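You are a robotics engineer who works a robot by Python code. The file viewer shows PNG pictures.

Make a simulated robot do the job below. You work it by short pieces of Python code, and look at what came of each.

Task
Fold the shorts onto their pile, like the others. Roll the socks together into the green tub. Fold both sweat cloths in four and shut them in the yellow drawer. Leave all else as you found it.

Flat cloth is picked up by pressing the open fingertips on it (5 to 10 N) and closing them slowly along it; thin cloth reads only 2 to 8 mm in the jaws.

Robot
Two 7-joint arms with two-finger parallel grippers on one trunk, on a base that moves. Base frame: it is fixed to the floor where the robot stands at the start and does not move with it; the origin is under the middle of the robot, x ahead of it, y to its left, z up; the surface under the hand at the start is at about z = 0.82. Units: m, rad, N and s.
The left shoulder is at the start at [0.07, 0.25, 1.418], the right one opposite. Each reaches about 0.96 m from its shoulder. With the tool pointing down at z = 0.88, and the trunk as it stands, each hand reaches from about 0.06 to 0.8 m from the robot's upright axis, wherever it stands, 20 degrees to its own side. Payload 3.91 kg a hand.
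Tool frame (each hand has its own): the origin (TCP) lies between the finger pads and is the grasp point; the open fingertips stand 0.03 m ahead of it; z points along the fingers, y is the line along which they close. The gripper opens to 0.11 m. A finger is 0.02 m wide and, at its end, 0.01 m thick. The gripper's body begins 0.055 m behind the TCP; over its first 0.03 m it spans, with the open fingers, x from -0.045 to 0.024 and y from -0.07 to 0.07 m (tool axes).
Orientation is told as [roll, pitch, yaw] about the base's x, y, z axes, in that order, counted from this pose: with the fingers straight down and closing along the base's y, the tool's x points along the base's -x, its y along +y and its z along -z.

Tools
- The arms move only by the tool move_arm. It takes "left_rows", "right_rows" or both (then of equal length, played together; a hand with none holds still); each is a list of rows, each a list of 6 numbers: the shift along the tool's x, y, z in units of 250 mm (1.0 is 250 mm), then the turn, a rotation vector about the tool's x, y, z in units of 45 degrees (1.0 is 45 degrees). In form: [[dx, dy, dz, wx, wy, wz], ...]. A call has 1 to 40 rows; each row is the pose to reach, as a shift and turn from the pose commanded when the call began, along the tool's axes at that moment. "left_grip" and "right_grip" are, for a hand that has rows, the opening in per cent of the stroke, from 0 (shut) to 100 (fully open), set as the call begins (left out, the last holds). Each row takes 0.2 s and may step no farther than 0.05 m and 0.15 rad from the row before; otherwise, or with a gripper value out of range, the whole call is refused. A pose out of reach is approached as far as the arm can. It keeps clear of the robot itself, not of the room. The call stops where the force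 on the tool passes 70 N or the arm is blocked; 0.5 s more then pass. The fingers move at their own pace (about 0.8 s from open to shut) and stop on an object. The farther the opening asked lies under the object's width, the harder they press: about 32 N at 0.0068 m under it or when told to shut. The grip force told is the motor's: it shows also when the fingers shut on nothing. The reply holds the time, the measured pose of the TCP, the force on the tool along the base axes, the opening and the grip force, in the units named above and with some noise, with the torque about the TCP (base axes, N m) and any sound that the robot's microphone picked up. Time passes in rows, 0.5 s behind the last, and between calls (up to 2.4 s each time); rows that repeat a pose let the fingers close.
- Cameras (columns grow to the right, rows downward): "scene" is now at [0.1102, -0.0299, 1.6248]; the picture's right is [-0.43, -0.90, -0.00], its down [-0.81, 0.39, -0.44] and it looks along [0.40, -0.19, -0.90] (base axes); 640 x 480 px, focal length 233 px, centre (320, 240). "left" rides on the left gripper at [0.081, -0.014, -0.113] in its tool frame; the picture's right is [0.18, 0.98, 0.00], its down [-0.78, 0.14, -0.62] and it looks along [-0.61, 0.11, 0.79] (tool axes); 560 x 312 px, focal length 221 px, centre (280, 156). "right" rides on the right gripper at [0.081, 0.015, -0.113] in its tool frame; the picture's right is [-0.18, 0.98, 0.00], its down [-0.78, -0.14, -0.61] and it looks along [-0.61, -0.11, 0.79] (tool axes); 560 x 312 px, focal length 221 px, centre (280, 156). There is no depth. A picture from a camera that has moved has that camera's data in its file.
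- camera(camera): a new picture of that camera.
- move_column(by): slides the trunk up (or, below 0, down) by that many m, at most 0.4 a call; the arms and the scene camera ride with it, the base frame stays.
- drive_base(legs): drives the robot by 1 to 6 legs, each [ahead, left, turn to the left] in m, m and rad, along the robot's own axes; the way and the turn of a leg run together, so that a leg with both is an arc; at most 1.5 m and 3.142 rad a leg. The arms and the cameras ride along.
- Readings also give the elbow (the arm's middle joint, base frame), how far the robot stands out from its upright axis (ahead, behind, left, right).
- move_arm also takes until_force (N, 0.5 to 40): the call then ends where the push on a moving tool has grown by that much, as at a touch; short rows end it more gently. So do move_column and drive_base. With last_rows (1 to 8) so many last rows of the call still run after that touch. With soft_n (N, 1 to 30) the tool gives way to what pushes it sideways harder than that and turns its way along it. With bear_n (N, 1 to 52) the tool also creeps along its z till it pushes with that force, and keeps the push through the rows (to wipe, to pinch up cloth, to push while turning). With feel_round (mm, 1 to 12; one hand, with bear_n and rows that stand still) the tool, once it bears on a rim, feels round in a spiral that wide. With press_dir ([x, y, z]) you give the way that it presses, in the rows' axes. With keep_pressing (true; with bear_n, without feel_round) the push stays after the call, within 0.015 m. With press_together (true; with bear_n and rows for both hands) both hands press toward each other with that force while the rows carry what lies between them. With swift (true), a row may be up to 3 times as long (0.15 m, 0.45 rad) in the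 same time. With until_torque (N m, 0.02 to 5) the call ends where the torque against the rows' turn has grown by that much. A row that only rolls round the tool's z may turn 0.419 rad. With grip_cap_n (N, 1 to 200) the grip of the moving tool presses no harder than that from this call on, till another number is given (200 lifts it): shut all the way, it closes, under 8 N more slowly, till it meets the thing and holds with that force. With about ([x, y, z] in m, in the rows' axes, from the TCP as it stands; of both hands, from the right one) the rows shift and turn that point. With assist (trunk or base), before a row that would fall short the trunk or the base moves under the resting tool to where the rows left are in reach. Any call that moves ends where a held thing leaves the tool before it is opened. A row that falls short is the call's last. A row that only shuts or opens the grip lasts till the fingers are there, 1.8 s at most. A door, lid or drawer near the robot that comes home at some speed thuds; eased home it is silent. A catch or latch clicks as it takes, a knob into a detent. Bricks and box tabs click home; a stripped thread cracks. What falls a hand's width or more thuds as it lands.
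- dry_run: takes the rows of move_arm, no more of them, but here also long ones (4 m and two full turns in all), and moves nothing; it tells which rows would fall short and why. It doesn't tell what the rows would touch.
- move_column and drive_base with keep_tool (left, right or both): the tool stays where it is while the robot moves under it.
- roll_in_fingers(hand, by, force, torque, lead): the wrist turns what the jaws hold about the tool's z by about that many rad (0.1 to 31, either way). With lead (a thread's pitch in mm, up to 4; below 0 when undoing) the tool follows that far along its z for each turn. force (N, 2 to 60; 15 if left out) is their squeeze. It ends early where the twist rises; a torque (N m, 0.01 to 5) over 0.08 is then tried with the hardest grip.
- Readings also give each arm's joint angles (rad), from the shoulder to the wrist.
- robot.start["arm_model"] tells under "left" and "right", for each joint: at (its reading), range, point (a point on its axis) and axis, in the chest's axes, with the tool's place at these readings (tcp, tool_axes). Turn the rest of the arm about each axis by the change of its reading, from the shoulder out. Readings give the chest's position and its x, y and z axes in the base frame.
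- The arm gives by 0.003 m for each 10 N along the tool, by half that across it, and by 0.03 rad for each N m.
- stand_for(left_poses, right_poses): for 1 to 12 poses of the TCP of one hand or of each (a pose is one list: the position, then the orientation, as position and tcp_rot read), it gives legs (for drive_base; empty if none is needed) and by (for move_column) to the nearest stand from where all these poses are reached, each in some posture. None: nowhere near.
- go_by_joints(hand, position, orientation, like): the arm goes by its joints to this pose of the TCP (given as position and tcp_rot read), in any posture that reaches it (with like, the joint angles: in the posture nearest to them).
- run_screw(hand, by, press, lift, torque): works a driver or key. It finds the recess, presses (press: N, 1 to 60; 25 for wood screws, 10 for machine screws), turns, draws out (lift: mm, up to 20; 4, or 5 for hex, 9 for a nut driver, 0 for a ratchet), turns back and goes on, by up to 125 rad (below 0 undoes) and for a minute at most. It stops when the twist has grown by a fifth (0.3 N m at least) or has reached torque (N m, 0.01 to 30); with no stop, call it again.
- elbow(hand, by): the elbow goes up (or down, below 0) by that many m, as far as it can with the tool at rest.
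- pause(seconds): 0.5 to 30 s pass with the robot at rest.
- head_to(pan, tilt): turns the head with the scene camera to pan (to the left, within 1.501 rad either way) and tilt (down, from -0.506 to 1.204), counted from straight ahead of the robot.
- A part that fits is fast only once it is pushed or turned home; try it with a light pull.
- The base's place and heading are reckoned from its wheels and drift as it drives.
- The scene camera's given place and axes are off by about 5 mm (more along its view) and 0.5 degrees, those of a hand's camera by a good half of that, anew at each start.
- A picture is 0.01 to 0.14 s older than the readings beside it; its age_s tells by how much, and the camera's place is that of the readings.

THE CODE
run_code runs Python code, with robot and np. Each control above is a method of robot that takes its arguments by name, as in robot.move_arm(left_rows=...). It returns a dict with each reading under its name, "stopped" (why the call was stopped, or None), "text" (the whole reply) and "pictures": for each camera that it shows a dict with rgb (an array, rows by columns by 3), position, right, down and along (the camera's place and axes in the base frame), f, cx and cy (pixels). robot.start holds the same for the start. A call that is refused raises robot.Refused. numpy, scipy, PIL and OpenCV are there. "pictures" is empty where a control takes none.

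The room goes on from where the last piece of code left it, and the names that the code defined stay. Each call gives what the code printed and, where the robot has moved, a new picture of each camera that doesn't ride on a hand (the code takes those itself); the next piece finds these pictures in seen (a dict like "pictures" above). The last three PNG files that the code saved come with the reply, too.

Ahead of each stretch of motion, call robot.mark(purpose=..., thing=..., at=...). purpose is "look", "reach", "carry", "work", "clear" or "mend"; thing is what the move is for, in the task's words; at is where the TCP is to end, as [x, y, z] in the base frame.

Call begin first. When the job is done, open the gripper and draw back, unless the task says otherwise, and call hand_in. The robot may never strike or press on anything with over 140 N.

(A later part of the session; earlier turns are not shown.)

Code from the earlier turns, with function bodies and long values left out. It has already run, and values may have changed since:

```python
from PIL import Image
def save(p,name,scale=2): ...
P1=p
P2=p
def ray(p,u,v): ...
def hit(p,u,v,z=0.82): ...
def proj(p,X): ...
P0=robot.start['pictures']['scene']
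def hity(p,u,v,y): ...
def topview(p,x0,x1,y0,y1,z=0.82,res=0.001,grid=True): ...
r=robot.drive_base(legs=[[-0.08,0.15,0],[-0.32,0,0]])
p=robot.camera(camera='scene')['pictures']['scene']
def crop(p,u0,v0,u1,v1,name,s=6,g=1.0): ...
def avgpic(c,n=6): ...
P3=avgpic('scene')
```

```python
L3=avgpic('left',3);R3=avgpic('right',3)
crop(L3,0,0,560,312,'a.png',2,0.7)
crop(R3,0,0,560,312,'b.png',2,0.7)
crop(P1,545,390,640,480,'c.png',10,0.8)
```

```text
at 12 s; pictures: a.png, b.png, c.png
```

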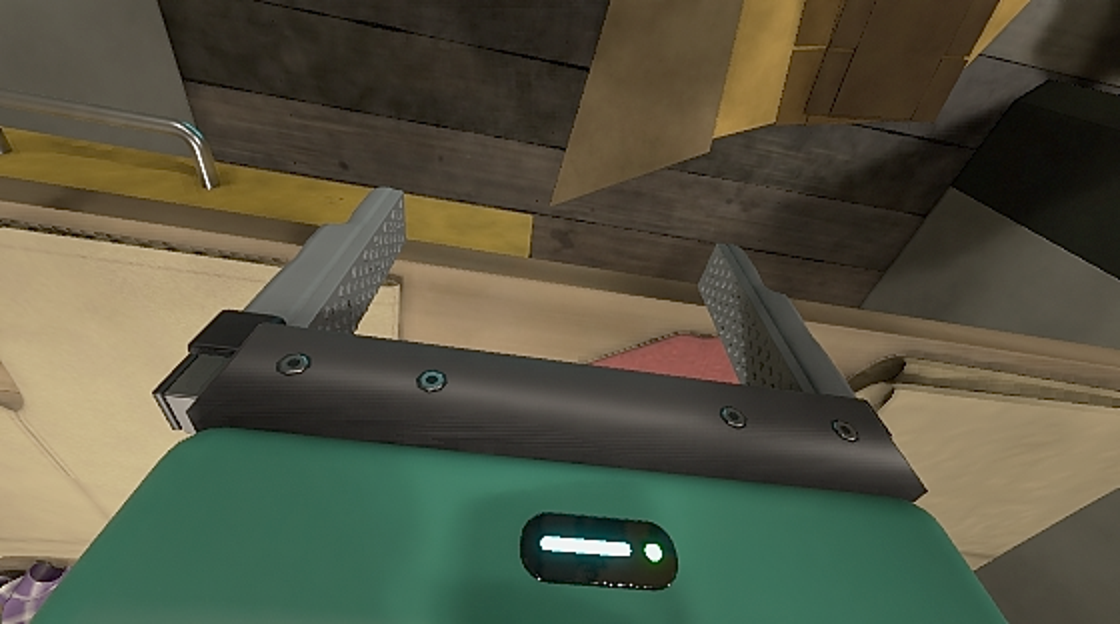

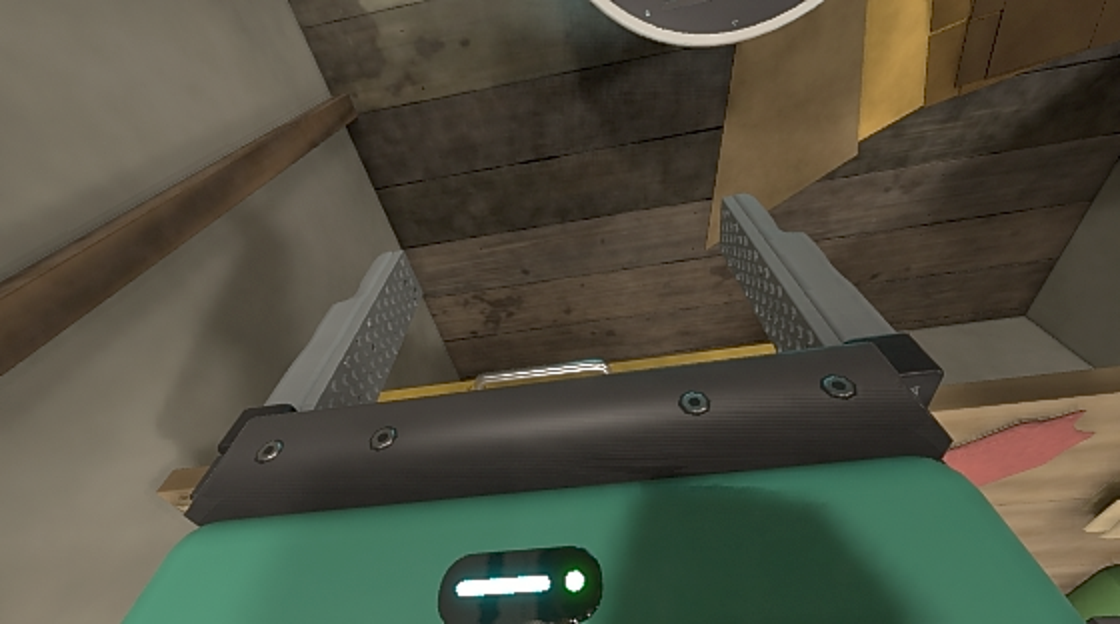

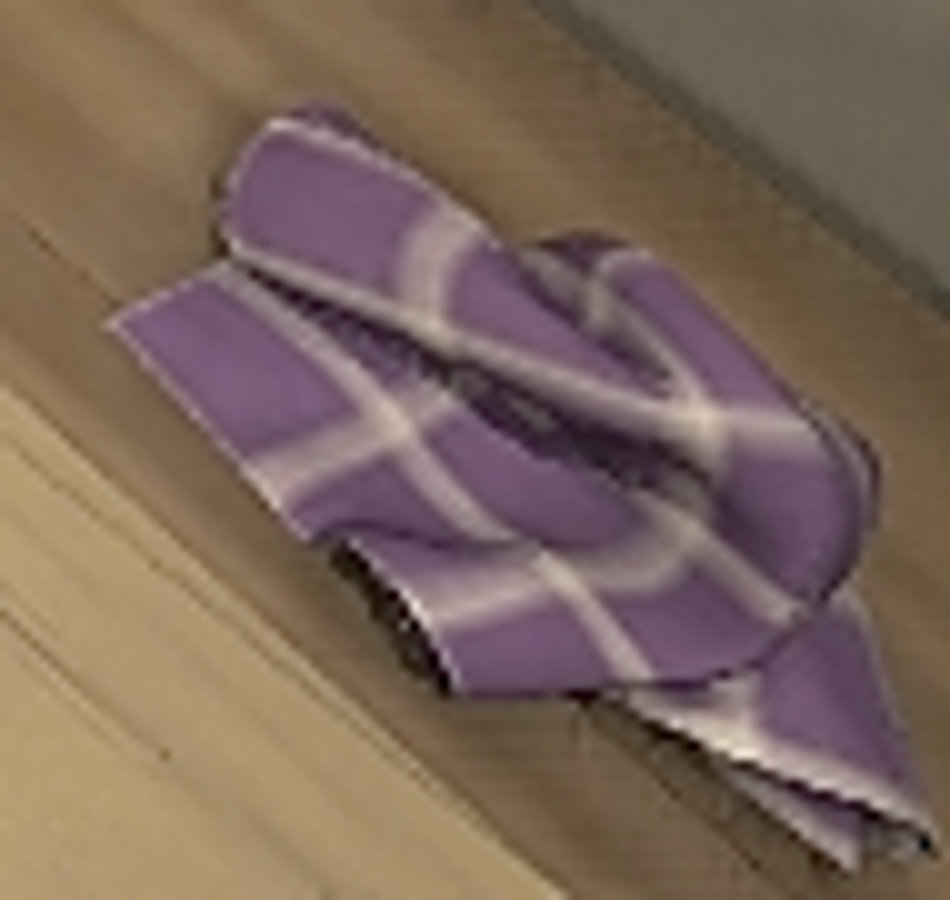

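```python
print('right wall floor', hit(P3,425,300,0),hit(P3,430,322,0))
print('R3 wall floor',hit(R3,145,0,0),hit(R3,188,94,0),hit(R3,228,186,0),'post',hit(R3,175,47,0),hit(R3,179,60,0),hit(R3,166,47,0))
print('L3 wall floor',hit(L3,80,0,0),hit(L3,101,70,0),'left',hit(L3,431,153,0),hit(L3,476,94,0),hit(L3,506,52,0),hit(L3,525,40,0))
print('R3 left corner',hit(R3,514,158,0),hit(R3,560,85,0))
print('P3 left',hit(P3,181,320,0),hit(P3,190,290,0),hit(P3,177,336,0))
def tri(obs):
    A=np.zeros((3,3));b=np.zeros(3)
    for p,u,v in obs:
        o,d=ray(p,u,v);M=np.eye(3)-np.outer(d,d);A+=M;b+=M@o
    X=np.linalg.solve(A,b)
    return X,[np.round(proj(p,X)-np.array([u,v]),1) for p,u,v in obs]
print('handle left root',tri([(P3,379.5,293.5),(L3,105,93)]))
print('handle left bend',tri([(P3,381,302),(L3,96,64),(R3,302,183)]))
print('handle right bend',tri([(P3,412.5,302),(R3,240,189)]))
print('hem corner',tri([(P3,345,284),(L3,200,139)]))
print('base rim',[hit(R3,u,v,0.25) for u,v in [(296,0),(350,23),(412,0)]])
from scipy.spatial.transform import Rotation as Rot
AM=robot.start['arm_model']
def fk(hand,q):
    m=AM[hand]; T=np.eye(4); pts=[]
    for i in range(7):
        a=np.array(m['axis'][i]);a/=np.linalg.norm(a);p=np.array(m['point'][i])
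        pts.append(T[:3,:3]@p+T[:3,3])
        R=Rot.from_rotvec(a*(q[i]-m['at'][i])).as_matrix()
        Ti=np.eye(4);Ti[:3,:3]=R;Ti[:3,3]=p-R@p
        T=T@Ti
    return T[:3,:3]@np.array(m['tcp'])+T[:3,3],T[:3,:3]@np.array(m['tool_axes']).T,np.array(pts)
for h in AM:
    P=np.array(AM[h]['point']);print(h,np.linalg.norm(P[3]-P[1]),np.linalg.norm(P[5]-P[3]),np.linalg.norm(np.array(AM[h]['tcp'])-P[5]))
    print(fk(h,np.zeros(7)))
```

```text
right wall floor [ 0.3793 -0.6504  0.    ] [ 0.215 -0.643  0.   ]
R3 wall floor [-0.3081 -0.6371  0.    ] [ 0.0869 -0.6371  0.    ] [ 0.7549 -0.6512  0.    ] post [-0.1274 -0.5999  0.    ] [-0.0731 -0.6074  0.    ] [-0.1346 -0.6393  0.    ]
L3 wall floor [ 0.1229 -0.639   0.    ] [ 0.3945 -0.6428  0.    ] left [0.5723 1.1632 0.    ] [0.1948 1.1666 0.    ] [-0.0021  1.1594  0.    ] [-0.0586  1.2022  0.    ]
R3 left corner [0.8423 1.1779 0.    ] [0.3763 1.1894 0.    ]
P3 left [0.2331 1.1556 0.    ] [0.4648 1.1654 0.    ] [0.1229 1.1453 0.    ]
handle left root (array([ 0.1183, -0.1159,  0.7373]), [array([0.5, 1.5]), array([1.5, 4.3])])
handle left bend (array([ 0.0769, -0.1156,  0.7386]), [array([0.4, 2. ]), array([1.3, 6.3]), array([0.1, 0.1])])
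handle right bend (array([ 0.0954, -0.2614,  0.7129]), [array([ 0.2, -0. ]), array([ 0.3, -0.1])])
hem corner (array([0.1547, 0.0335, 0.7651]), [array([0.9, 0.6]), array([2.3, 2. ])])
base rim [array([-0.2137, -0.0597,  0.25  ]), array([-0.1223,  0.1032,  0.25  ]), array([-0.1498,  0.2887,  0.25  ])]
left 0.40054740044094655 0.370510269763201 0.19000089473473533
(array([ 0.0694,  0.2507, -0.9599]), array([[-1.    , -0.0001,  0.0018],
       [-0.0001,  1.    , -0.0015],
       [-0.0018, -0.0015, -1.    ]]), array([[ 0.0676,  0.1765,  0.0002],
       [ 0.0676,  0.2521,  0.0001],
       [ 0.0679,  0.2519, -0.1199],
       [ 0.0884,  0.2515, -0.3999],
       [ 0.0686,  0.2512, -0.5184],
       [ 0.0691,  0.2509, -0.7699],
       [ 0.0692,  0.2508, -0.8249]]))
right 0.4005696943104907 0.37051399433759585 0.19000131578491766
(array([ 0.0694, -0.2495, -0.9592]), array([[-1.    , -0.0001,  0.0016],
       [-0.0001,  1.    , -0.0017],
       [-0.0016, -0.0016, -1.    ]]), array([[ 0.0676, -0.1723,  0.0007],
       [ 0.0676, -0.2479,  0.0008],
       [ 0.0679, -0.2481, -0.1192],
       [ 0.0883, -0.2485, -0.3992],
       [ 0.0686, -0.2487, -0.5177],
       [ 0.069 , -0.2491, -0.7692],
       [ 0.0692, -0.2492, -0.8242]]))
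at 12 s; pictures: none, as the robot has not moved
```

```python
import cv2
from scipy.spatial.transform import Slerp
from scipy.interpolate import PchipInterpolator
from scipy.optimize import least_squares
R0=np.diag([-1.,1,-1])
S={'r':r}
def Rm(rpy): return Rot.from_euler('xyz',rpy).as_matrix()@R0
def rpy(R): return Rot.from_matrix(R@R0.T).as_euler('xyz')
def D(*a): return np.radians(np.array(a,float))
def upd(r):
    S['r']=r; return r
def state():
    r=robot.camera(camera='scene')
    if 'left_position' in r: S['r']=r
    return S['r']
def pose(h): 
    r=S['r']; return np.array(r[h+'_position']),Rm(r[h+'_tcp_rot'])
def show(r=None,hs=('left','right')):
    r=r or S['r']
    print('t',r['t'],'stopped',r['stopped'],'base',r['robot x, y, heading'],'chest z',r['chest position'][2],'out',r['stands out'])
    for h in hs:
        print(' ',h,r[h+'_position'],np.degrees(r[h+'_tcp_rot']).round(1),'F',r[h+'_wrist_force'],'w',r[h+'_grip_width'],'gf',r[h+'_finger_force'],'elb',r[h+'_elbow'],'q',r[h+'_joint angles'])
    extra=[l for l in r['text'].split('\n') if not any(l.startswith(k) for k in ('t:','left_','right_','trunk','robot x','stands','chest','head'))]
    if extra: print(' ',extra)
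def asR(o): 
    o=np.array(o,float); return o if o.shape==(3,3) else Rm(o)
def curve(h,wps,ts=None):
    p0,Ra=pose(h)
    Ps=[p0]+[np.array(w[0],float) for w in wps]; Rs=[Ra]
    for w in wps: Rs.append(Rs[-1] if w[1] is None else asR(w[1]))
    if ts is None:
        d=[max(np.linalg.norm(Ps[i+1]-Ps[i]),Rot.from_matrix(Rs[i].T@Rs[i+1]).magnitude()/3,1e-4) for i in range(len(wps))]
        ts=np.r_[0,np.cumsum(d)]/np.sum(d)
    else: ts=np.r_[0,ts]
    fp=PchipInterpolator(ts,np.array(Ps)); fr=Slerp(ts,Rot.from_matrix(np.array(Rs)))
    return lambda s:(fp(np.clip(s,0,1)),fr(np.clip(s,0,1)).as_matrix())
def ease(n):
    w=np.ones(n)
    if n>=4: w[0]=0.5;w[-1]=0.4;w[-2]=0.8
    return np.cumsum(w)/w.sum()
def torows(h,poses):
    p0,Ra=pose(h)
    return [list(map(float,np.r_[Ra.T@(p-p0)/0.25,Rot.from_matrix(Ra.T@R).as_rotvec()/(np.pi/4)])) for p,R in poses]
def plan(left=None,right=None,v=0.04,w=0.135,ts=None,hold=0):
    cs={h:curve(h,x,ts) for h,x in (('left',left),('right',right)) if x}
    for n in range(1,200):
        ok=True;out={}
        for h,c in cs.items():
            ps=[c(0)]+[c(s) for s in ease(n)]
            if any(np.linalg.norm(ps[i+1][0]-ps[i][0])>v or Rot.from_matrix(ps[i][1].T@ps[i+1][1]).magnitude()>w for i in range(n)): ok=False;break
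            out[h]=ps[1:]+[ps[-1]]*hold
        if ok: return out
def go(left=None,right=None,v=0.04,w=0.135,ts=None,hold=0,dry=False,lg=None,rg=None,quiet=False,**kw):
    pl=plan(left,right,v,w,ts,hold); n=len(next(iter(pl.values())))
    if dry:
        idx=np.unique(np.linspace(0,n-1,min(n,40)).round().astype(int))
        r=robot.dry_run(**{h+'_rows':torows(h,[pl[h][i] for i in idx]) for h in pl}); print(n,'rows:',r['text']); return r
    for i in range(0,n,40):
        a={h+'_rows':torows(h,pl[h][i:i+40]) for h in pl}
        if lg is not None: a['left_grip']=float(lg/0.11*100)
        if rg is not None: a['right_grip']=float(rg/0.11*100)
        r=upd(robot.move_arm(**a,**kw))
        if r['stopped']: break
    if not quiet: show(r,tuple(pl))
    return r
def leg_to(x,y,th,frm=None):
    bx,by,bt=frm if frm is not None else S['r']['robot x, y, heading']
    c,s=np.cos(bt),np.sin(bt); d=np.array([c*(x-bx)+s*(y-by),-s*(x-bx)+c*(y-by)]); a=th-bt
    if abs(a)>1e-4:
        V=np.array([[np.sin(a),-(1-np.cos(a))],[1-np.cos(a),np.sin(a)]])/a; d=np.linalg.solve(V,d)
    return [float(d[0]),float(d[1]),float(a)]
def Rz(a): return Rot.from_euler('z',a).as_matrix()
def iks(h,p,R,B,n=25,seed=0):
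    # B=(x,y,th,chestz)
    Q=Rz(B[2]); c=np.array([B[0],B[1],B[3]]); pl=Q.T@(np.array(p)-c); Rl=Q.T@asR(R)
    rg=np.array(AM[h]['range']); rs=np.random.RandomState(seed); out=[]
    def f(q):
        a,b,_=fk(h,q); return np.r_[a-pl,0.3*Rot.from_matrix(b@Rl.T).as_rotvec()]
    for i in range(n):
        s=least_squares(f,rs.uniform(rg[:,0],rg[:,1])*0.7+0.3*rg.mean(1),bounds=(rg[:,0]+0.02,rg[:,1]-0.02),max_nfev=60)
        if np.linalg.norm(s.fun)<1e-3: out.append((s.x,fk(h,s.x)[2]@Q.T+c))
    return out
rr=robot.camera(camera='scene'); print(rr.keys())
B1=(-0.12,0.29,-np.pi/4,1.35);B2=(-0.12,-0.01,-np.pi/4,1.35)
for h,p,B in [('left',(0.55,-0.105,0.85),B1),('left',(0.55,-0.035,0.98),B1),('right',(0.19,0,0.85),B1),('right',(0.19,0.06,1.01),B1),('left',(0.55,-0.335,0.86),B2),('right',(0.19,-0.43,0.86),B2)]:
    s=iks(h,p,[0,0,0],B,8); print(h,p,len(s))
    for q,pts in s[:4]: print('   ',q.round(2),pts[3].round(2))
```

```text
dict_keys(['stopped', 'text', 'taken', 'pictures'])
left (0.55, -0.105, 0.85) 3
    [ 0.91 -0.16  0.35  0.52  2.76  1.4  -2.38] [0.29 0.15 1.12]
    [ 1.09  0.17 -1.34  0.52  1.2  -1.23  1.15] [0.39 0.2  1.17]
    [ 1.29 -0.28  2.21  0.52 -2.09 -1.    0.61] [0.3  0.09 1.23]
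left (0.55, -0.035, 0.98) 5
    [ 1.37  0.55 -1.72  1.19  1.5  -1.28  1.44] [0.49 0.31 1.28]
    [ 0.75  0.16 -0.28  1.19  0.32 -1.88  0.99] [0.35 0.26 1.07]
    [ 1.39  0.55 -1.74  1.19 -1.62  1.27 -1.7 ] [0.49 0.31 1.28]
    [ 1.06  0.51 -1.13  1.19 -2.05  1.56 -1.77] [0.46 0.32 1.18]
right (0.19, 0, 0.85) 5
    [-0.03 -0.38 -0.35  1.69  2.77  1.78  2.64] [-0.13  0.17  0.98]
    [ 1.06  0.27 -1.82  1.69 -2.13  1.28 -2.36] [-0.07 -0.24  1.16]
    [ 0.84  0.3  -1.55  1.69  0.85 -1.47  0.64] [-0.11 -0.21  1.09]
    [ 0.03 -0.24 -0.48  1.69 -0.2  -1.83 -0.34] [-0.15  0.12  0.96]
right (0.19, 0.06, 1.01) 5
    [ 2.14 -0.36 -2.5   1.96 -1.12  0.4  -2.2 ] [ 0.09 -0.05  1.54]
    [ 1.93 -0.13 -2.32  1.96  1.68 -0.71  1.11] [ 0.06 -0.15  1.48]
    [ 1.35  0.18 -1.78  1.96 -1.87  1.42 -2.1 ] [-0.01 -0.24  1.26]
    [ 1.16  0.21 -1.61  1.96  1.16 -1.61  0.97] [-0.03 -0.23  1.19]
left (0.55, -0.335, 0.86) 3
    [ 1.22  0.44 -1.78  0.95  1.51 -1.1   1.35] [ 0.46 -0.02  1.22]
    [ 1.39  0.37 -2.2   0.95 -1.28  0.92 -1.82] [ 0.46 -0.05  1.27]
    [ 0.68 -0.12  0.21  0.95 -0.23 -1.61  0.68] [ 0.26 -0.1   1.05]
right (0.19, -0.43, 0.86) 4
    [ 0.32  0.08 -0.55  1.6   0.24 -1.82 -0.21] [-0.16 -0.35  0.98]
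    [ 0.34  0.12 -0.6   1.6  -2.84  1.81  2.98] [-0.17 -0.37  0.98]
    [ 1.11  0.44 -1.75  1.6  -2.02  1.23 -2.65] [-0.12 -0.58  1.18]
    [ 0.19 -0.24 -0.19  1.6  -0.2  -1.83 -0.6 ] [-0.11 -0.23  0.97]
at 12 s; pictures: none, as the robot has not moved
```

```python
robot.mark(purpose="reach",thing="the shorts' left edge",at=[0.55,-0.105,0.85])
l=leg_to(-0.12,0.29,-np.pi/4);print(l)
r=upd(robot.drive_base(legs=[l]));show()
P4=avgpic('scene',4)
save(P4,'scene.png')
Image.fromarray(topview(P4,0.0,0.9,-0.7,0.5,res=0.001)).save('top.png')
```

```text
[0.21294588273667955, 0.24188856174642348, -0.7833981633974483]
t 14.5 stopped stopped in leg 1: the robot was blocked (the scanner: something stands in the base's way); the commanded pose is now the measured one base [-0.387, 0.1694, -0.058] chest z 1.4879 out [0.478, 0.29, 0.312, 0.643]
  left [0.0348, 0.1302, 0.9459] [ 0.2  0.1 -3.5] F [-0.8, 0.0, 0.4] w 0.1102 gf 0.0 elb [-0.2536, 0.3625, 1.0924] q [0.086, -0.093, -0.611, 1.616, -0.028, -1.742, 0.611]
  right [-0.1756, -0.1081, 0.9608] [ 0.1  0.1 -3.4] F [-0.4, 0.1, 0.5] w 0.1099 gf 0.0 elb [-0.3982, -0.3918, 1.2381] q [-0.241, 0.915, -0.766, 2.244, 0.407, -1.388, 0.995]
  ['stops so far: 1', "stopped in leg 1: the robot was blocked (the scanner: something stands in the base's way); the commanded pose is now the measured one"]
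at 15 s; pictures: scene, scene.png, top.png
```

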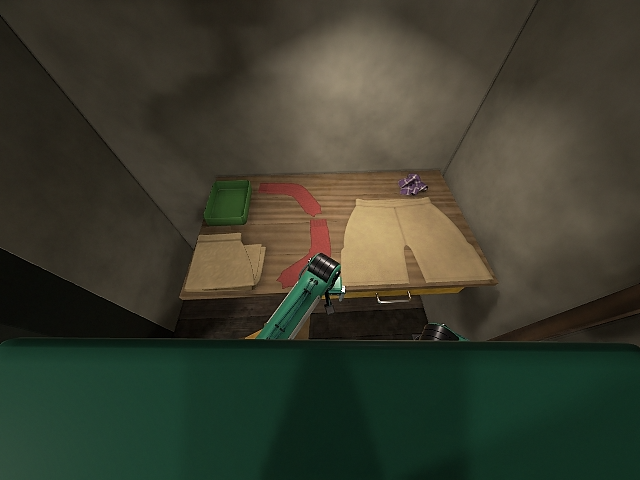

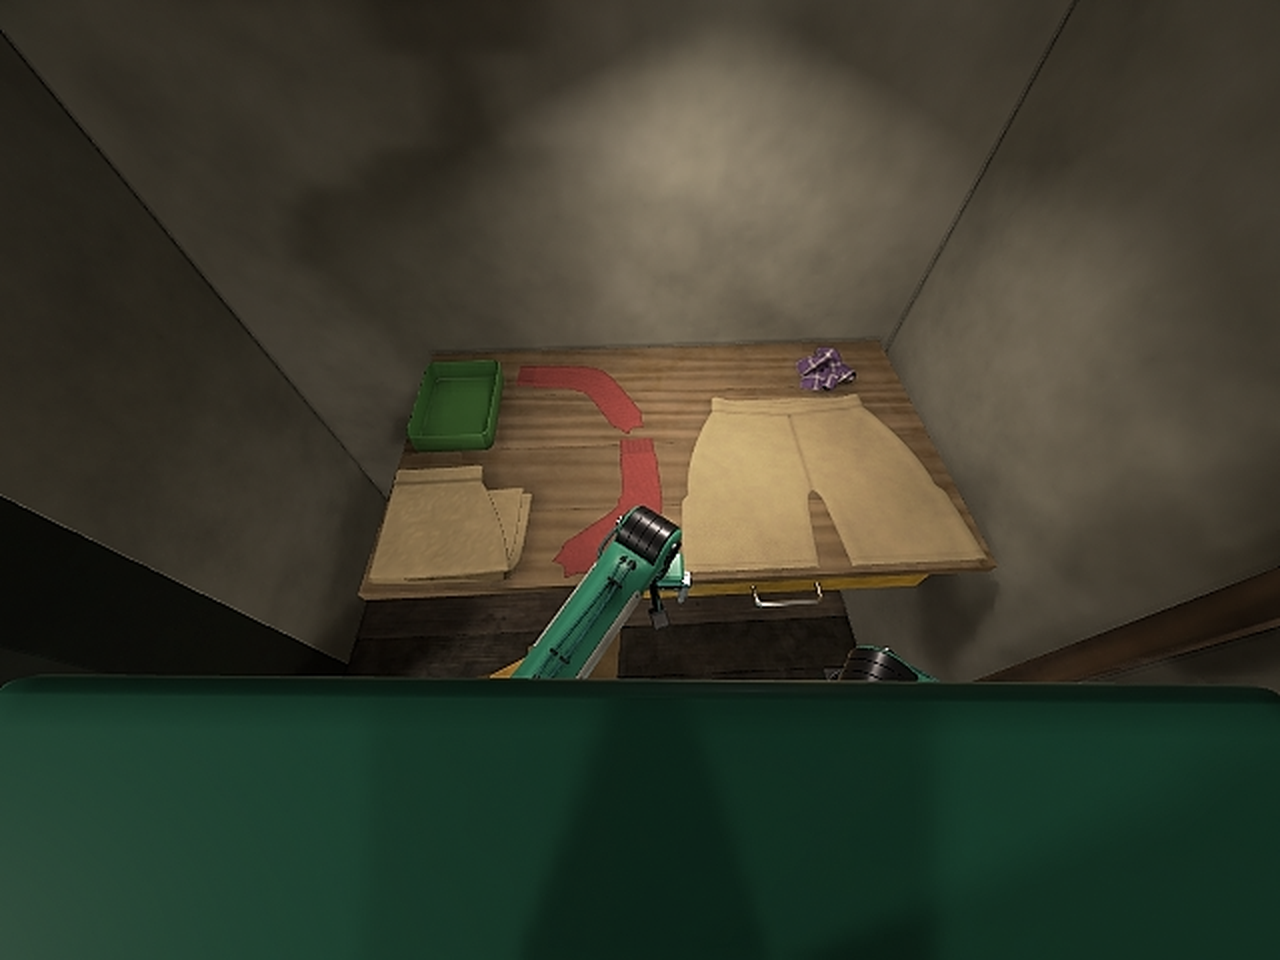

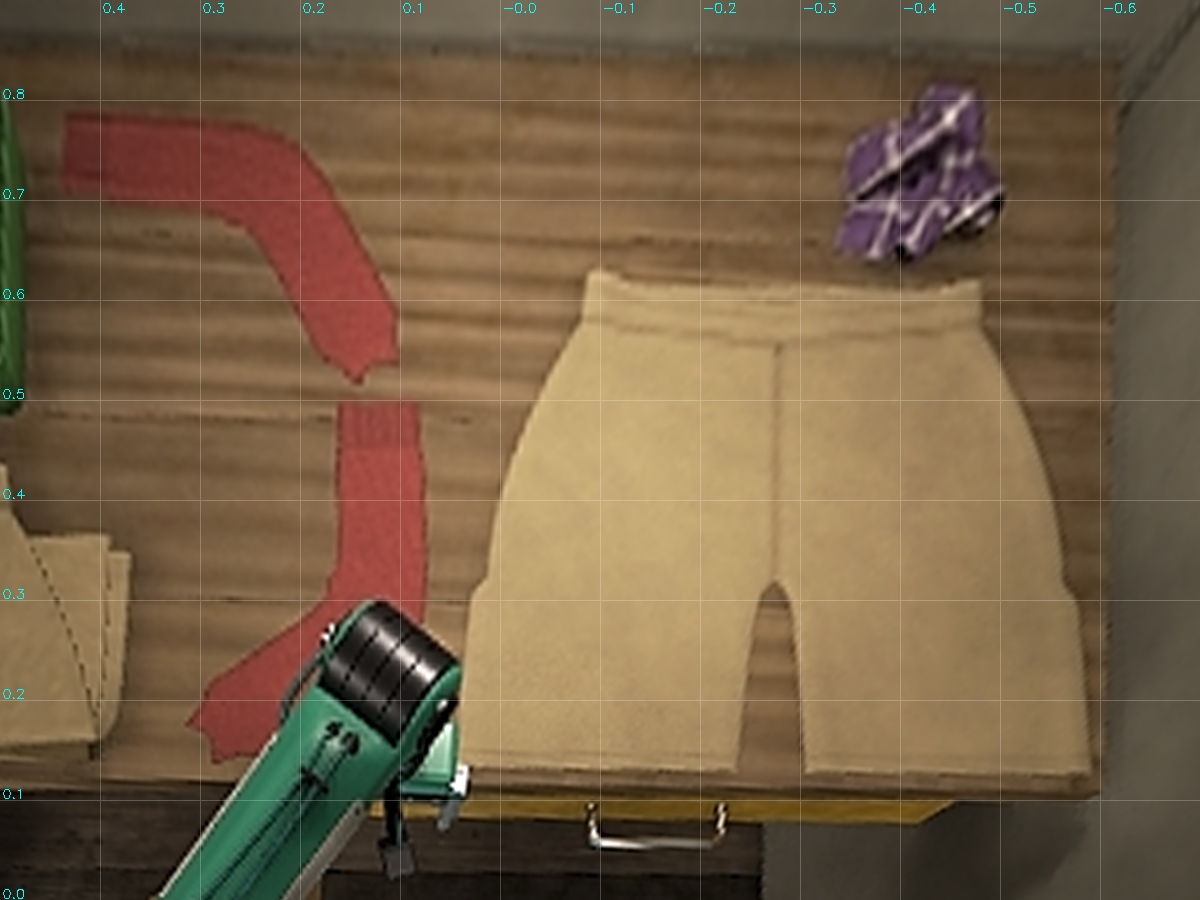

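```python
L4=avgpic('left',3);R4=avgpic('right',3)
crop(L4,240,0,560,160,'a.png',4,0.7)
crop(R4,240,0,560,160,'b.png',4,0.7)
crop(P4,200,290,340,345,'c.png',8,0.6)
print(L4['position'],R4['position'])
```

```text
[-0.0469  0.1189  1.0589] [-0.2554 -0.088   1.073 ]
at 15 s; pictures: a.png, b.png, c.png
```

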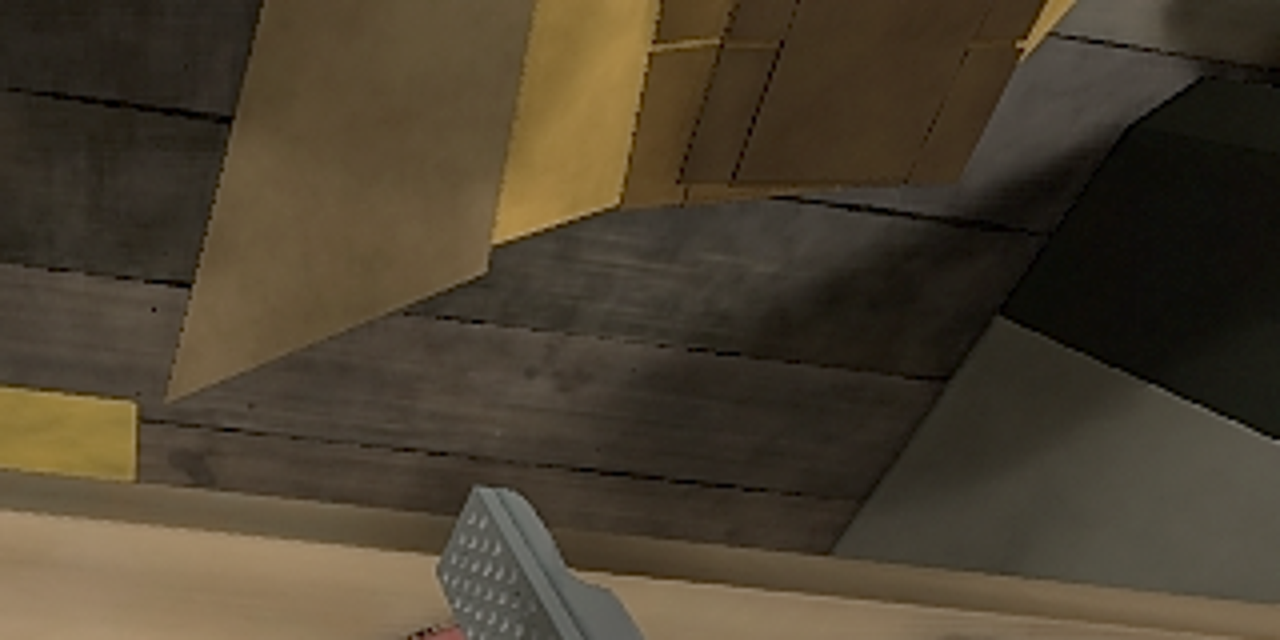

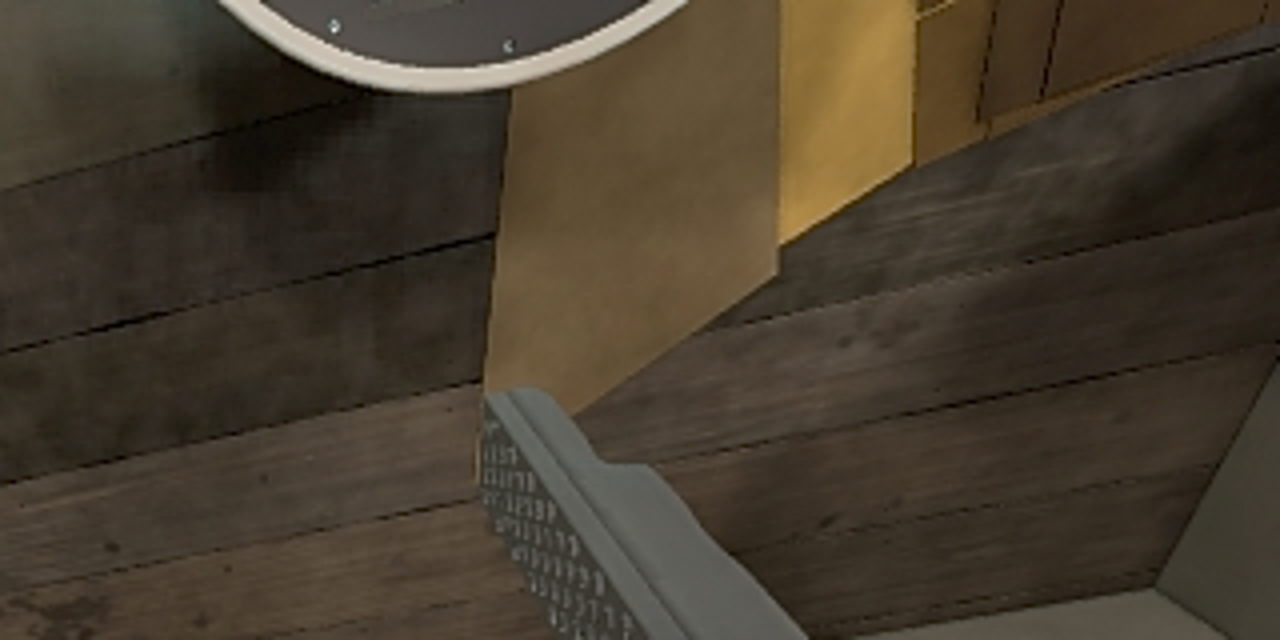

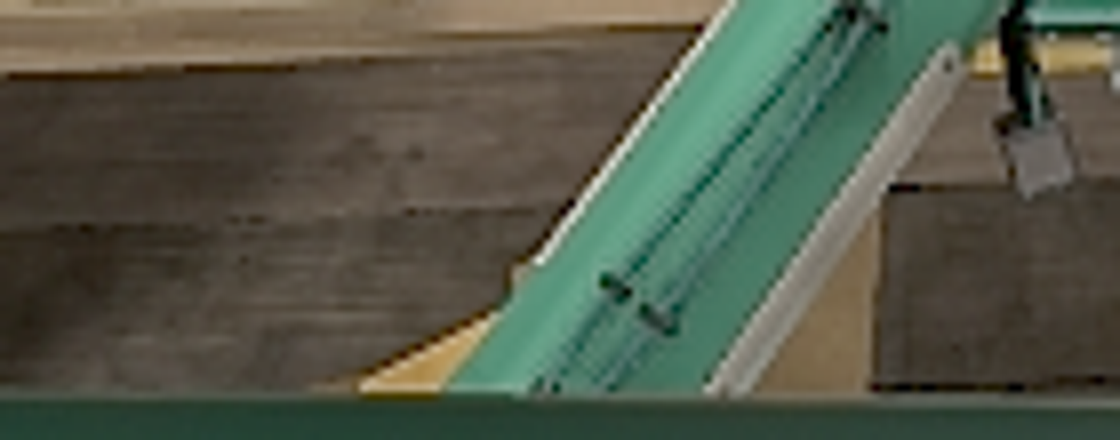

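```python
def cc(u,v): return (240+u/4,v/4)
for n,a,b in [('tip',(167,403),(474,490)),('c1',(487,272),(779,272)),('c1b',(493,246),(780,245)),('c2',(621,207),(913,165)),('c3',(649,51),(917,15)),('in1',(680,182),(978,120)),('in2',(735,181),(1042,98))]:
    print(n,tri([(L4,*cc(*a)),(R4,*cc(*b))]), hit(L4,*cc(*a),0))
print(hit(L4,*cc(960,182),0),hit(L4,*cc(1020,48),0),hit(L4,*cc(262,0),0),hit(R4,*cc(512,92),0))
Image.fromarray(topview(L4,-0.6,0.8,-0.7,1.4,z=0,res=0.002)).save('a.png')
Image.fromarray(topview(R4,-0.6,0.8,-0.7,1.4,z=0,res=0.002)).save('b.png')
```

```text
tip (array([0.3991, 0.1812, 0.0445]), [array([-0.4,  0.4]), array([ 0.3, -0.4])]) [0.4166 0.1857 0.    ]
c1 (array([0.2016, 0.5213, 0.0397]), [array([ 0.5, -0.3]), array([-0.5,  0.5])]) [0.213  0.5351 0.    ]
c1b (array([0.1762, 0.5237, 0.0274]), [array([ 0.7, -0.5]), array([-0.7,  0.7])]) [0.1845 0.532  0.    ]
c2 (array([0.1216, 0.6467, 0.0285]), [array([ 0.6, -0.3]), array([-0.6,  0.5])]) [0.1279 0.6593 0.    ]
c3 (array([-0.019 ,  0.6173,  0.0212]), [array([ 1.3, -0.8]), array([-1.4,  1.2])]) [-0.0151  0.6235  0.    ]
in1 (array([0.0894, 0.6952, 0.0352]), [array([ 0.7, -0.4]), array([-0.8,  0.7])]) [0.0961 0.7125 0.    ]
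in2 (array([0.0817, 0.7504, 0.0381]), [array([ 0.6, -0.3]), array([-0.7,  0.5])]) [0.088  0.7719 0.    ]
[0.06   1.0178 0.    ] [-0.0617  0.9952  0.    ] [-0.0105  0.2268  0.    ] [-0.0447  0.2412  0.    ]
at 15 s; pictures: a.png, b.png
```

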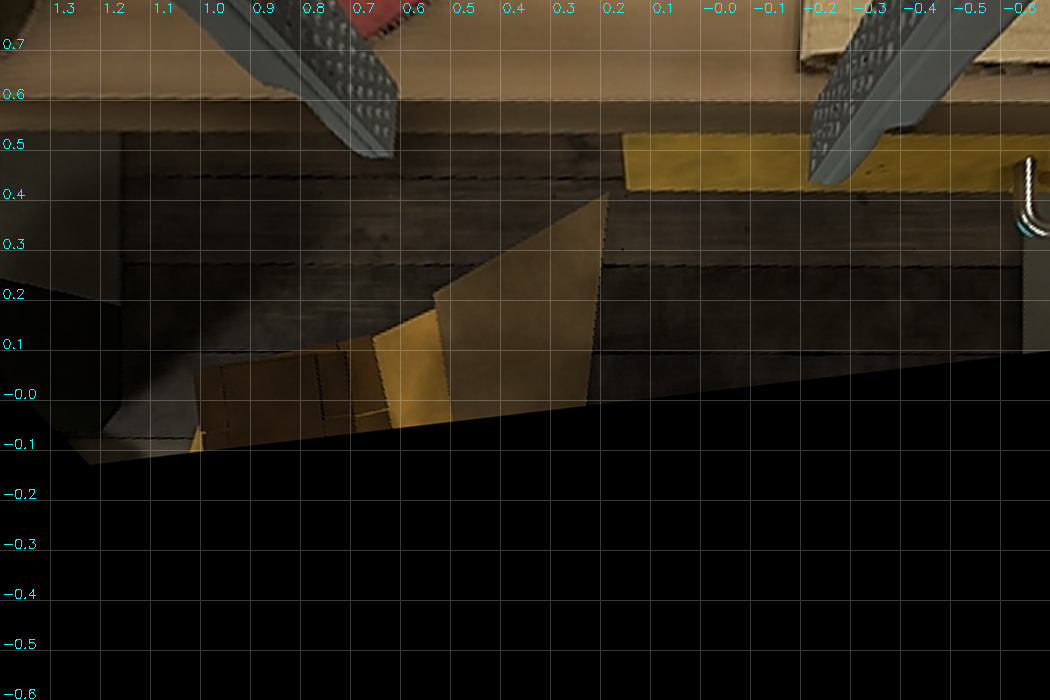

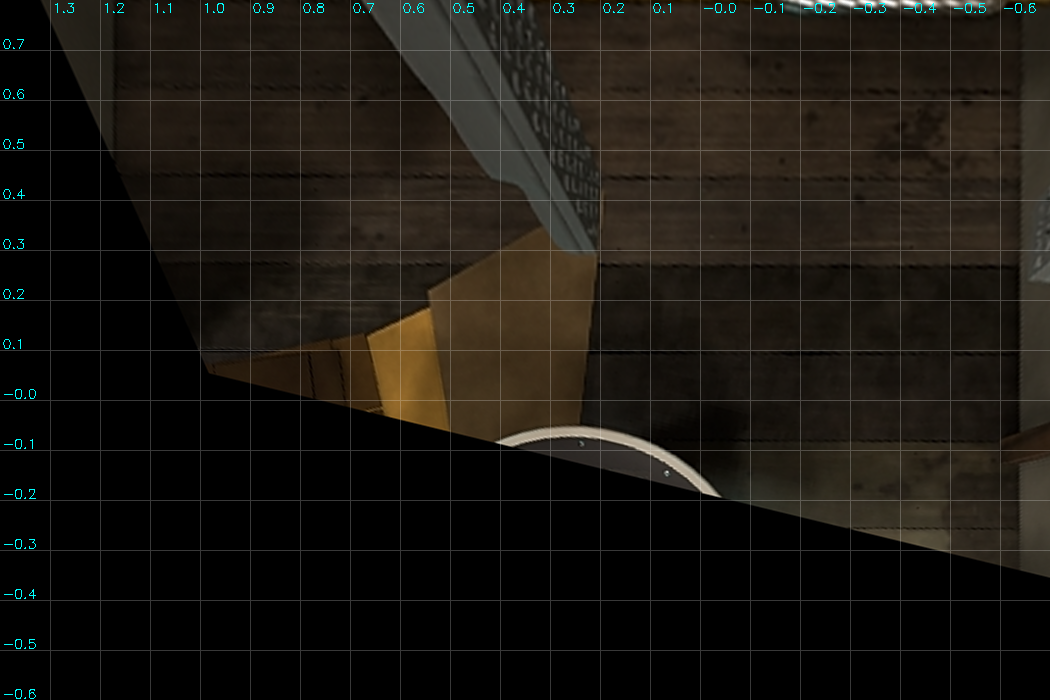

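```python
robot.mark(purpose="look",thing="what stands in the base's way on the left",at=S['r']['left_position'])
r=upd(robot.head_to(pan=1.5,tilt=0.95))
P5=avgpic('scene',3)
crop(P5,0,0,640,480,'a.png',2,0.7)
crop(P1,0,200,200,480,'b.png',4,0.7)
print(P5['position'])
```

```text
[-0.3245  0.2355  1.7068]
at 17 s; pictures: scene, a.png, b.png
```

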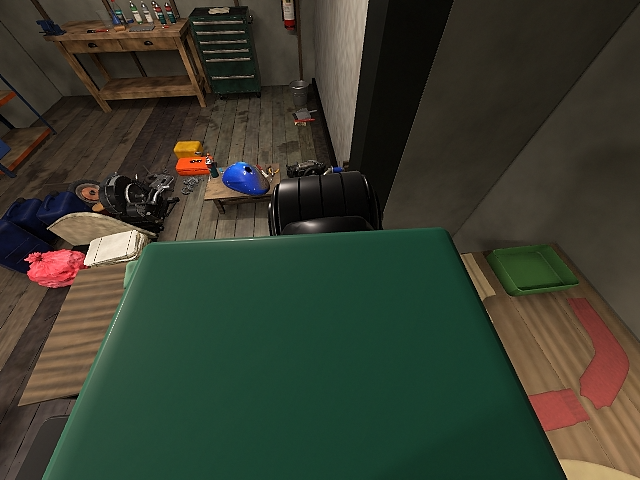

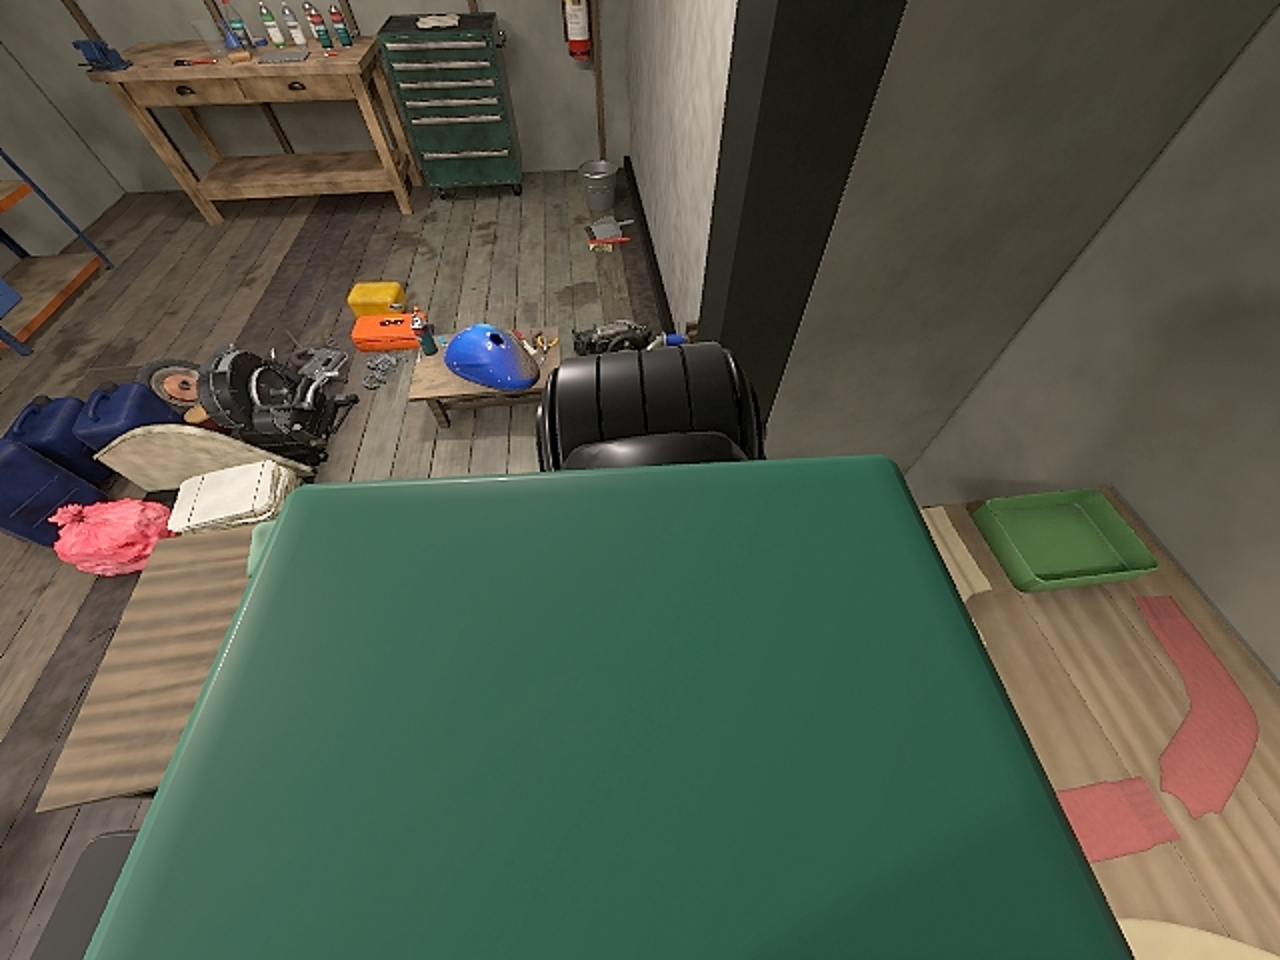

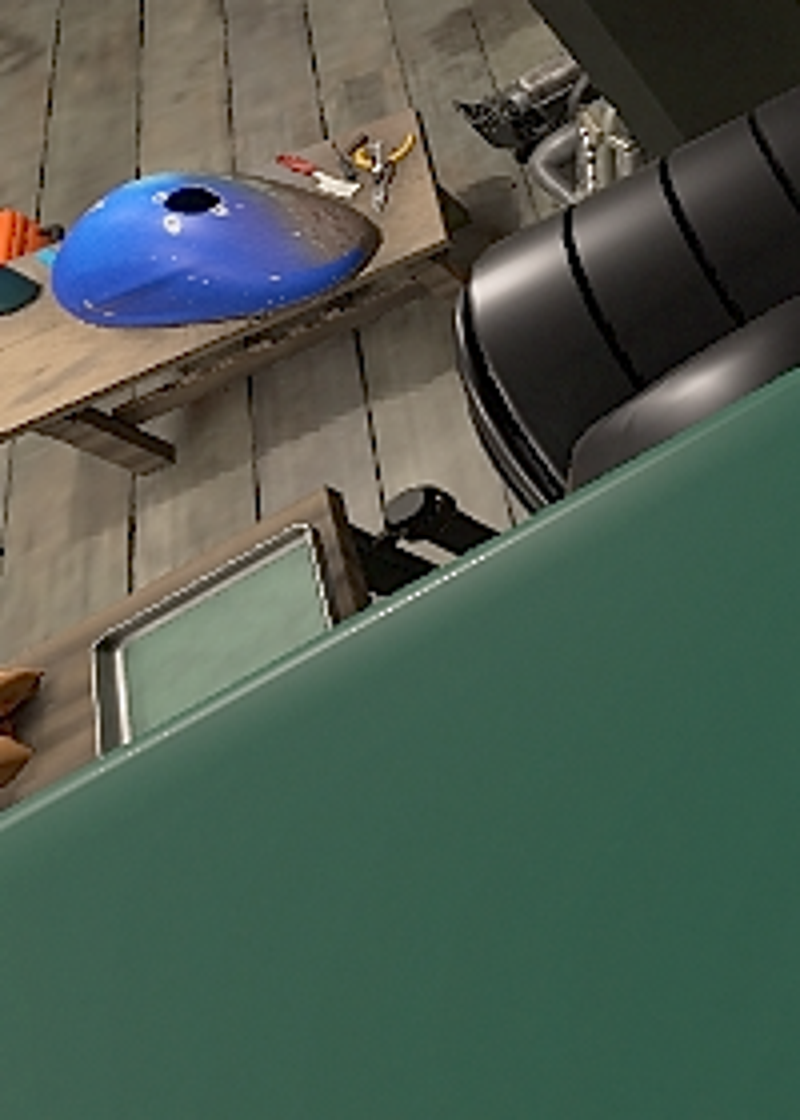

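```python
for z in (0.45,0.6,0.7,0.82):
    print(z,[hit(P5,*a,z)[:2] for a in [(19,405),(79,270),(76,397),(130,275),(124,263)]],'P1',[hit(P1,*a,z)[:2] for a in [(82,322),(92,350),(0,370),(50,365)]])
print('tank table',tri([(P1,111,261),(P5,279,194)]),tri([(P1,49,249),(P5,249,169)]))
crop(P5,0,200,200,480,'a.png',4,0.8)
```

```text
0.45 [array([-1.642 ,  0.4201]), array([-1.6925,  1.1042]), array([-1.4062,  0.418 ]), array([-1.3724,  1.0269]), array([-1.4376,  1.1193])] P1 [array([-0.5742,  1.2122]), array([-0.5491,  1.0164]), array([-0.8904,  1.1774]), array([-0.7098,  1.0603])]
0.6 [array([-1.4848,  0.398 ]), array([-1.5292,  1.0006]), array([-1.2771,  0.3962]), array([-1.2473,  0.9324]), array([-1.3047,  1.0138])] P1 [array([-0.4892,  1.0675]), array([-0.4672,  0.8963]), array([-0.7656,  1.0371]), array([-0.6077,  0.9347])]
0.7 [array([-1.3799,  0.3833]), array([-1.4204,  0.9314]), array([-1.1911,  0.3817]), array([-1.164 ,  0.8694]), array([-1.2162,  0.9435])] P1 [array([-0.4325,  0.9711]), array([-0.4126,  0.8163]), array([-0.6824,  0.9436]), array([-0.5396,  0.851 ])]
0.82 [array([-1.2541,  0.3657]), array([-1.2897,  0.8485]), array([-1.0878,  0.3642]), array([-1.0639,  0.7939]), array([-1.1099,  0.8591])] P1 [array([-0.3644,  0.8554]), array([-0.3471,  0.7202]), array([-0.5826,  0.8313]), array([-0.458 ,  0.7506])]
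tank table (array([-0.4882,  1.8572,  0.2227]), [array([-0. ,  0.1]), array([ 0. , -0.1])]) (array([-0.713 ,  1.9726,  0.4313]), [array([-0.1, -0.2]), array([-0.1,  0.2])])
at 17 s; pictures: a.png
```

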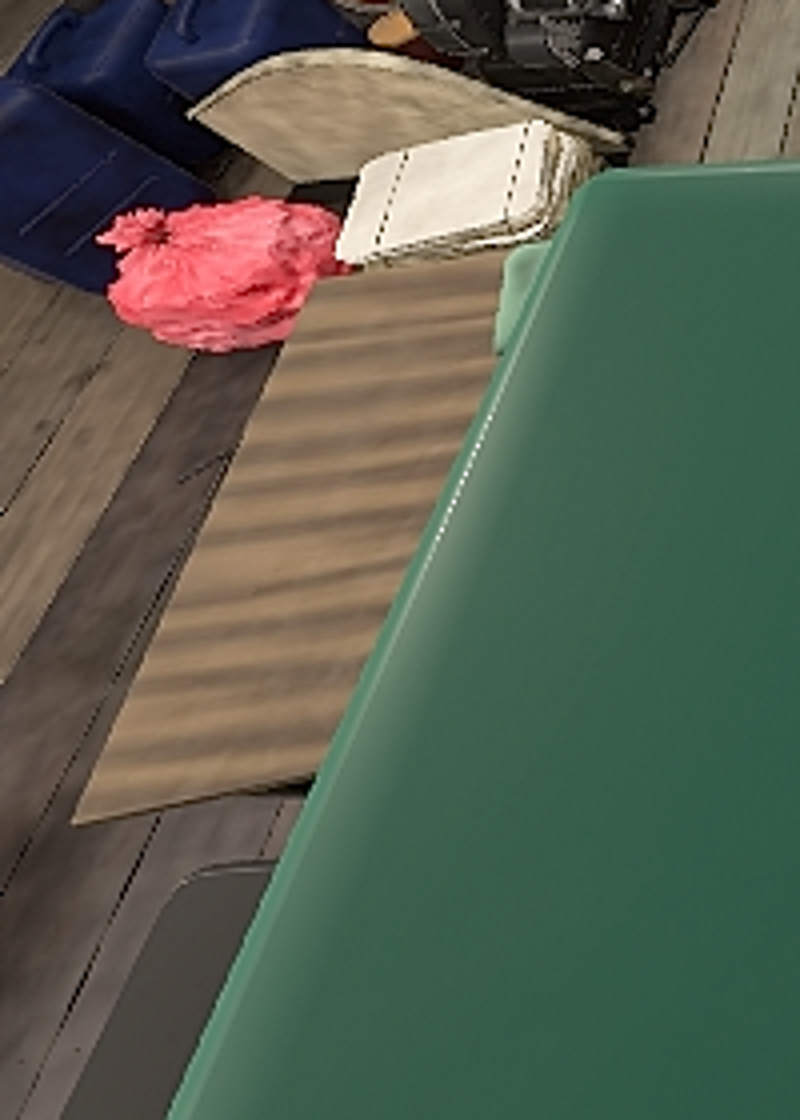

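```python
def Rt(yaw,lean=0,side=0):
    # yaw deg; lean: fingers point forward (along yaw) by lean deg; side: roll about the forward axis
    return Rz(np.radians(yaw))@Rot.from_euler('y',-lean,degrees=True).as_matrix()@Rot.from_euler('x',side,degrees=True).as_matrix()@R0
robot.mark(purpose="look",thing="the second table beside the base and the second sweat cloth",at=[0.0,0.5,1.12])
wp=[((0.0,0.5,1.12),Rt(150,18))]
rr=go(left=wp,dry=True)
```

```text
22 rows: left hand would fall short: row 17, 18, 19, 20, 21, 22 (row 17: joint 6, 7 at its end (1 is at the shoulder); short by 0.008 m and 0.052 rad; another posture of the arm reaches the last pose; with assist the robot looks for a place from which the rows are in reach)
at 17 s; pictures: scene
```

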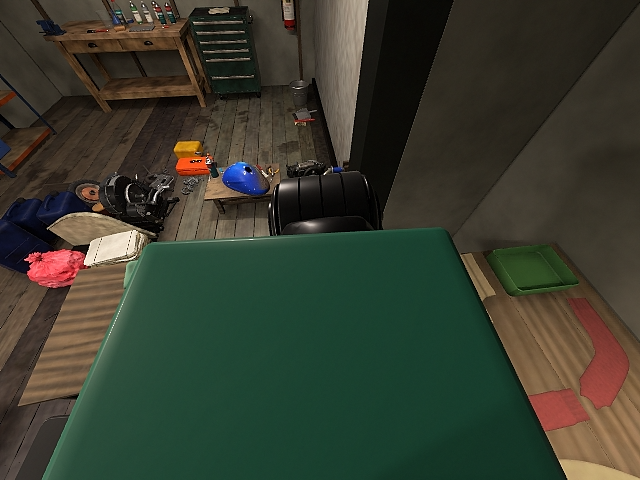

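```python
for p,y,l in [((0.0,0.55,1.02),135,20),((0.0,0.6,1.05),150,20),((-0.02,0.62,1.05),140,25),((0.05,0.55,1.0),150,20),((0.03,0.5,1.0),125,25)]:
    print(p,y,l); go(left=[(p,Rt(y,l))],dry=True)
```

```text
(0.0, 0.55, 1.02) 135 20
20 rows: every row is in reach
(0.0, 0.6, 1.05) 150 20
22 rows: every row is in reach
(-0.02, 0.62, 1.05) 140 25
20 rows: every row is in reach
(0.05, 0.55, 1.0) 150 20
22 rows: every row is in reach
(0.03, 0.5, 1.0) 125 25
19 rows: every row is in reach
at 17 s; pictures: scene
```

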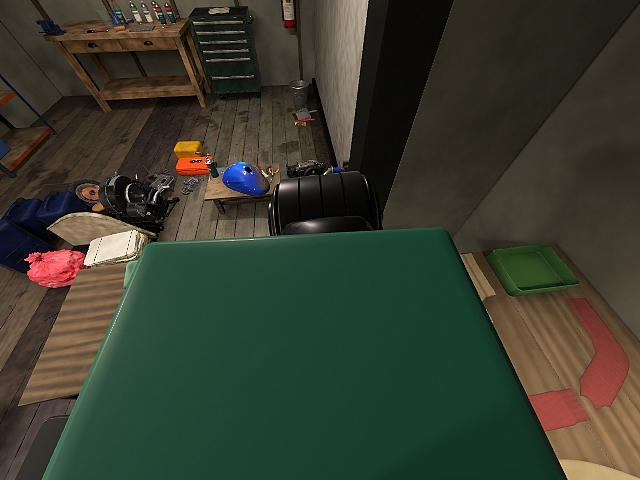

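```python
robot.mark(purpose="look",thing="the second table beside the base and the second sweat cloth",at=[0.0,0.59,1.05])
go(left=[((0.0,0.59,1.05),Rt(152,20))])
L5=avgpic('left',3)
a=255*(L5['rgb'][::-1,::-1]/255.)**0.75
Image.fromarray(a.astype(np.uint8)).resize((1400,780),Image.BICUBIC).save('a.png')
```

```text
t 23.4 stopped None base [-0.387, 0.1694, -0.058] chest z 1.4879 out [0.495, 0.29, 0.617, 0.641]
  left [-0.001, 0.5838, 1.0465] [  0.8 -19.3 148.6] F [0.9, -0.5, 0.1] w 0.1102 gf 0.2 elb [-0.292, 0.6923, 1.2013] q [-0.091, 0.789, -0.131, 1.965, 0.735, -2.009, 3.016]
  ['left hand out of reach, approached as far as the arm can: row 22 (row 22: joint 6, 7 at its end (1 is at the shoulder); short by 0.008 m and 0.052 rad)', "left joints allow a turn about the tool's z of: [6.283, 0.0]", 'stops so far: 1']
at 23 s; pictures: scene, a.png
```

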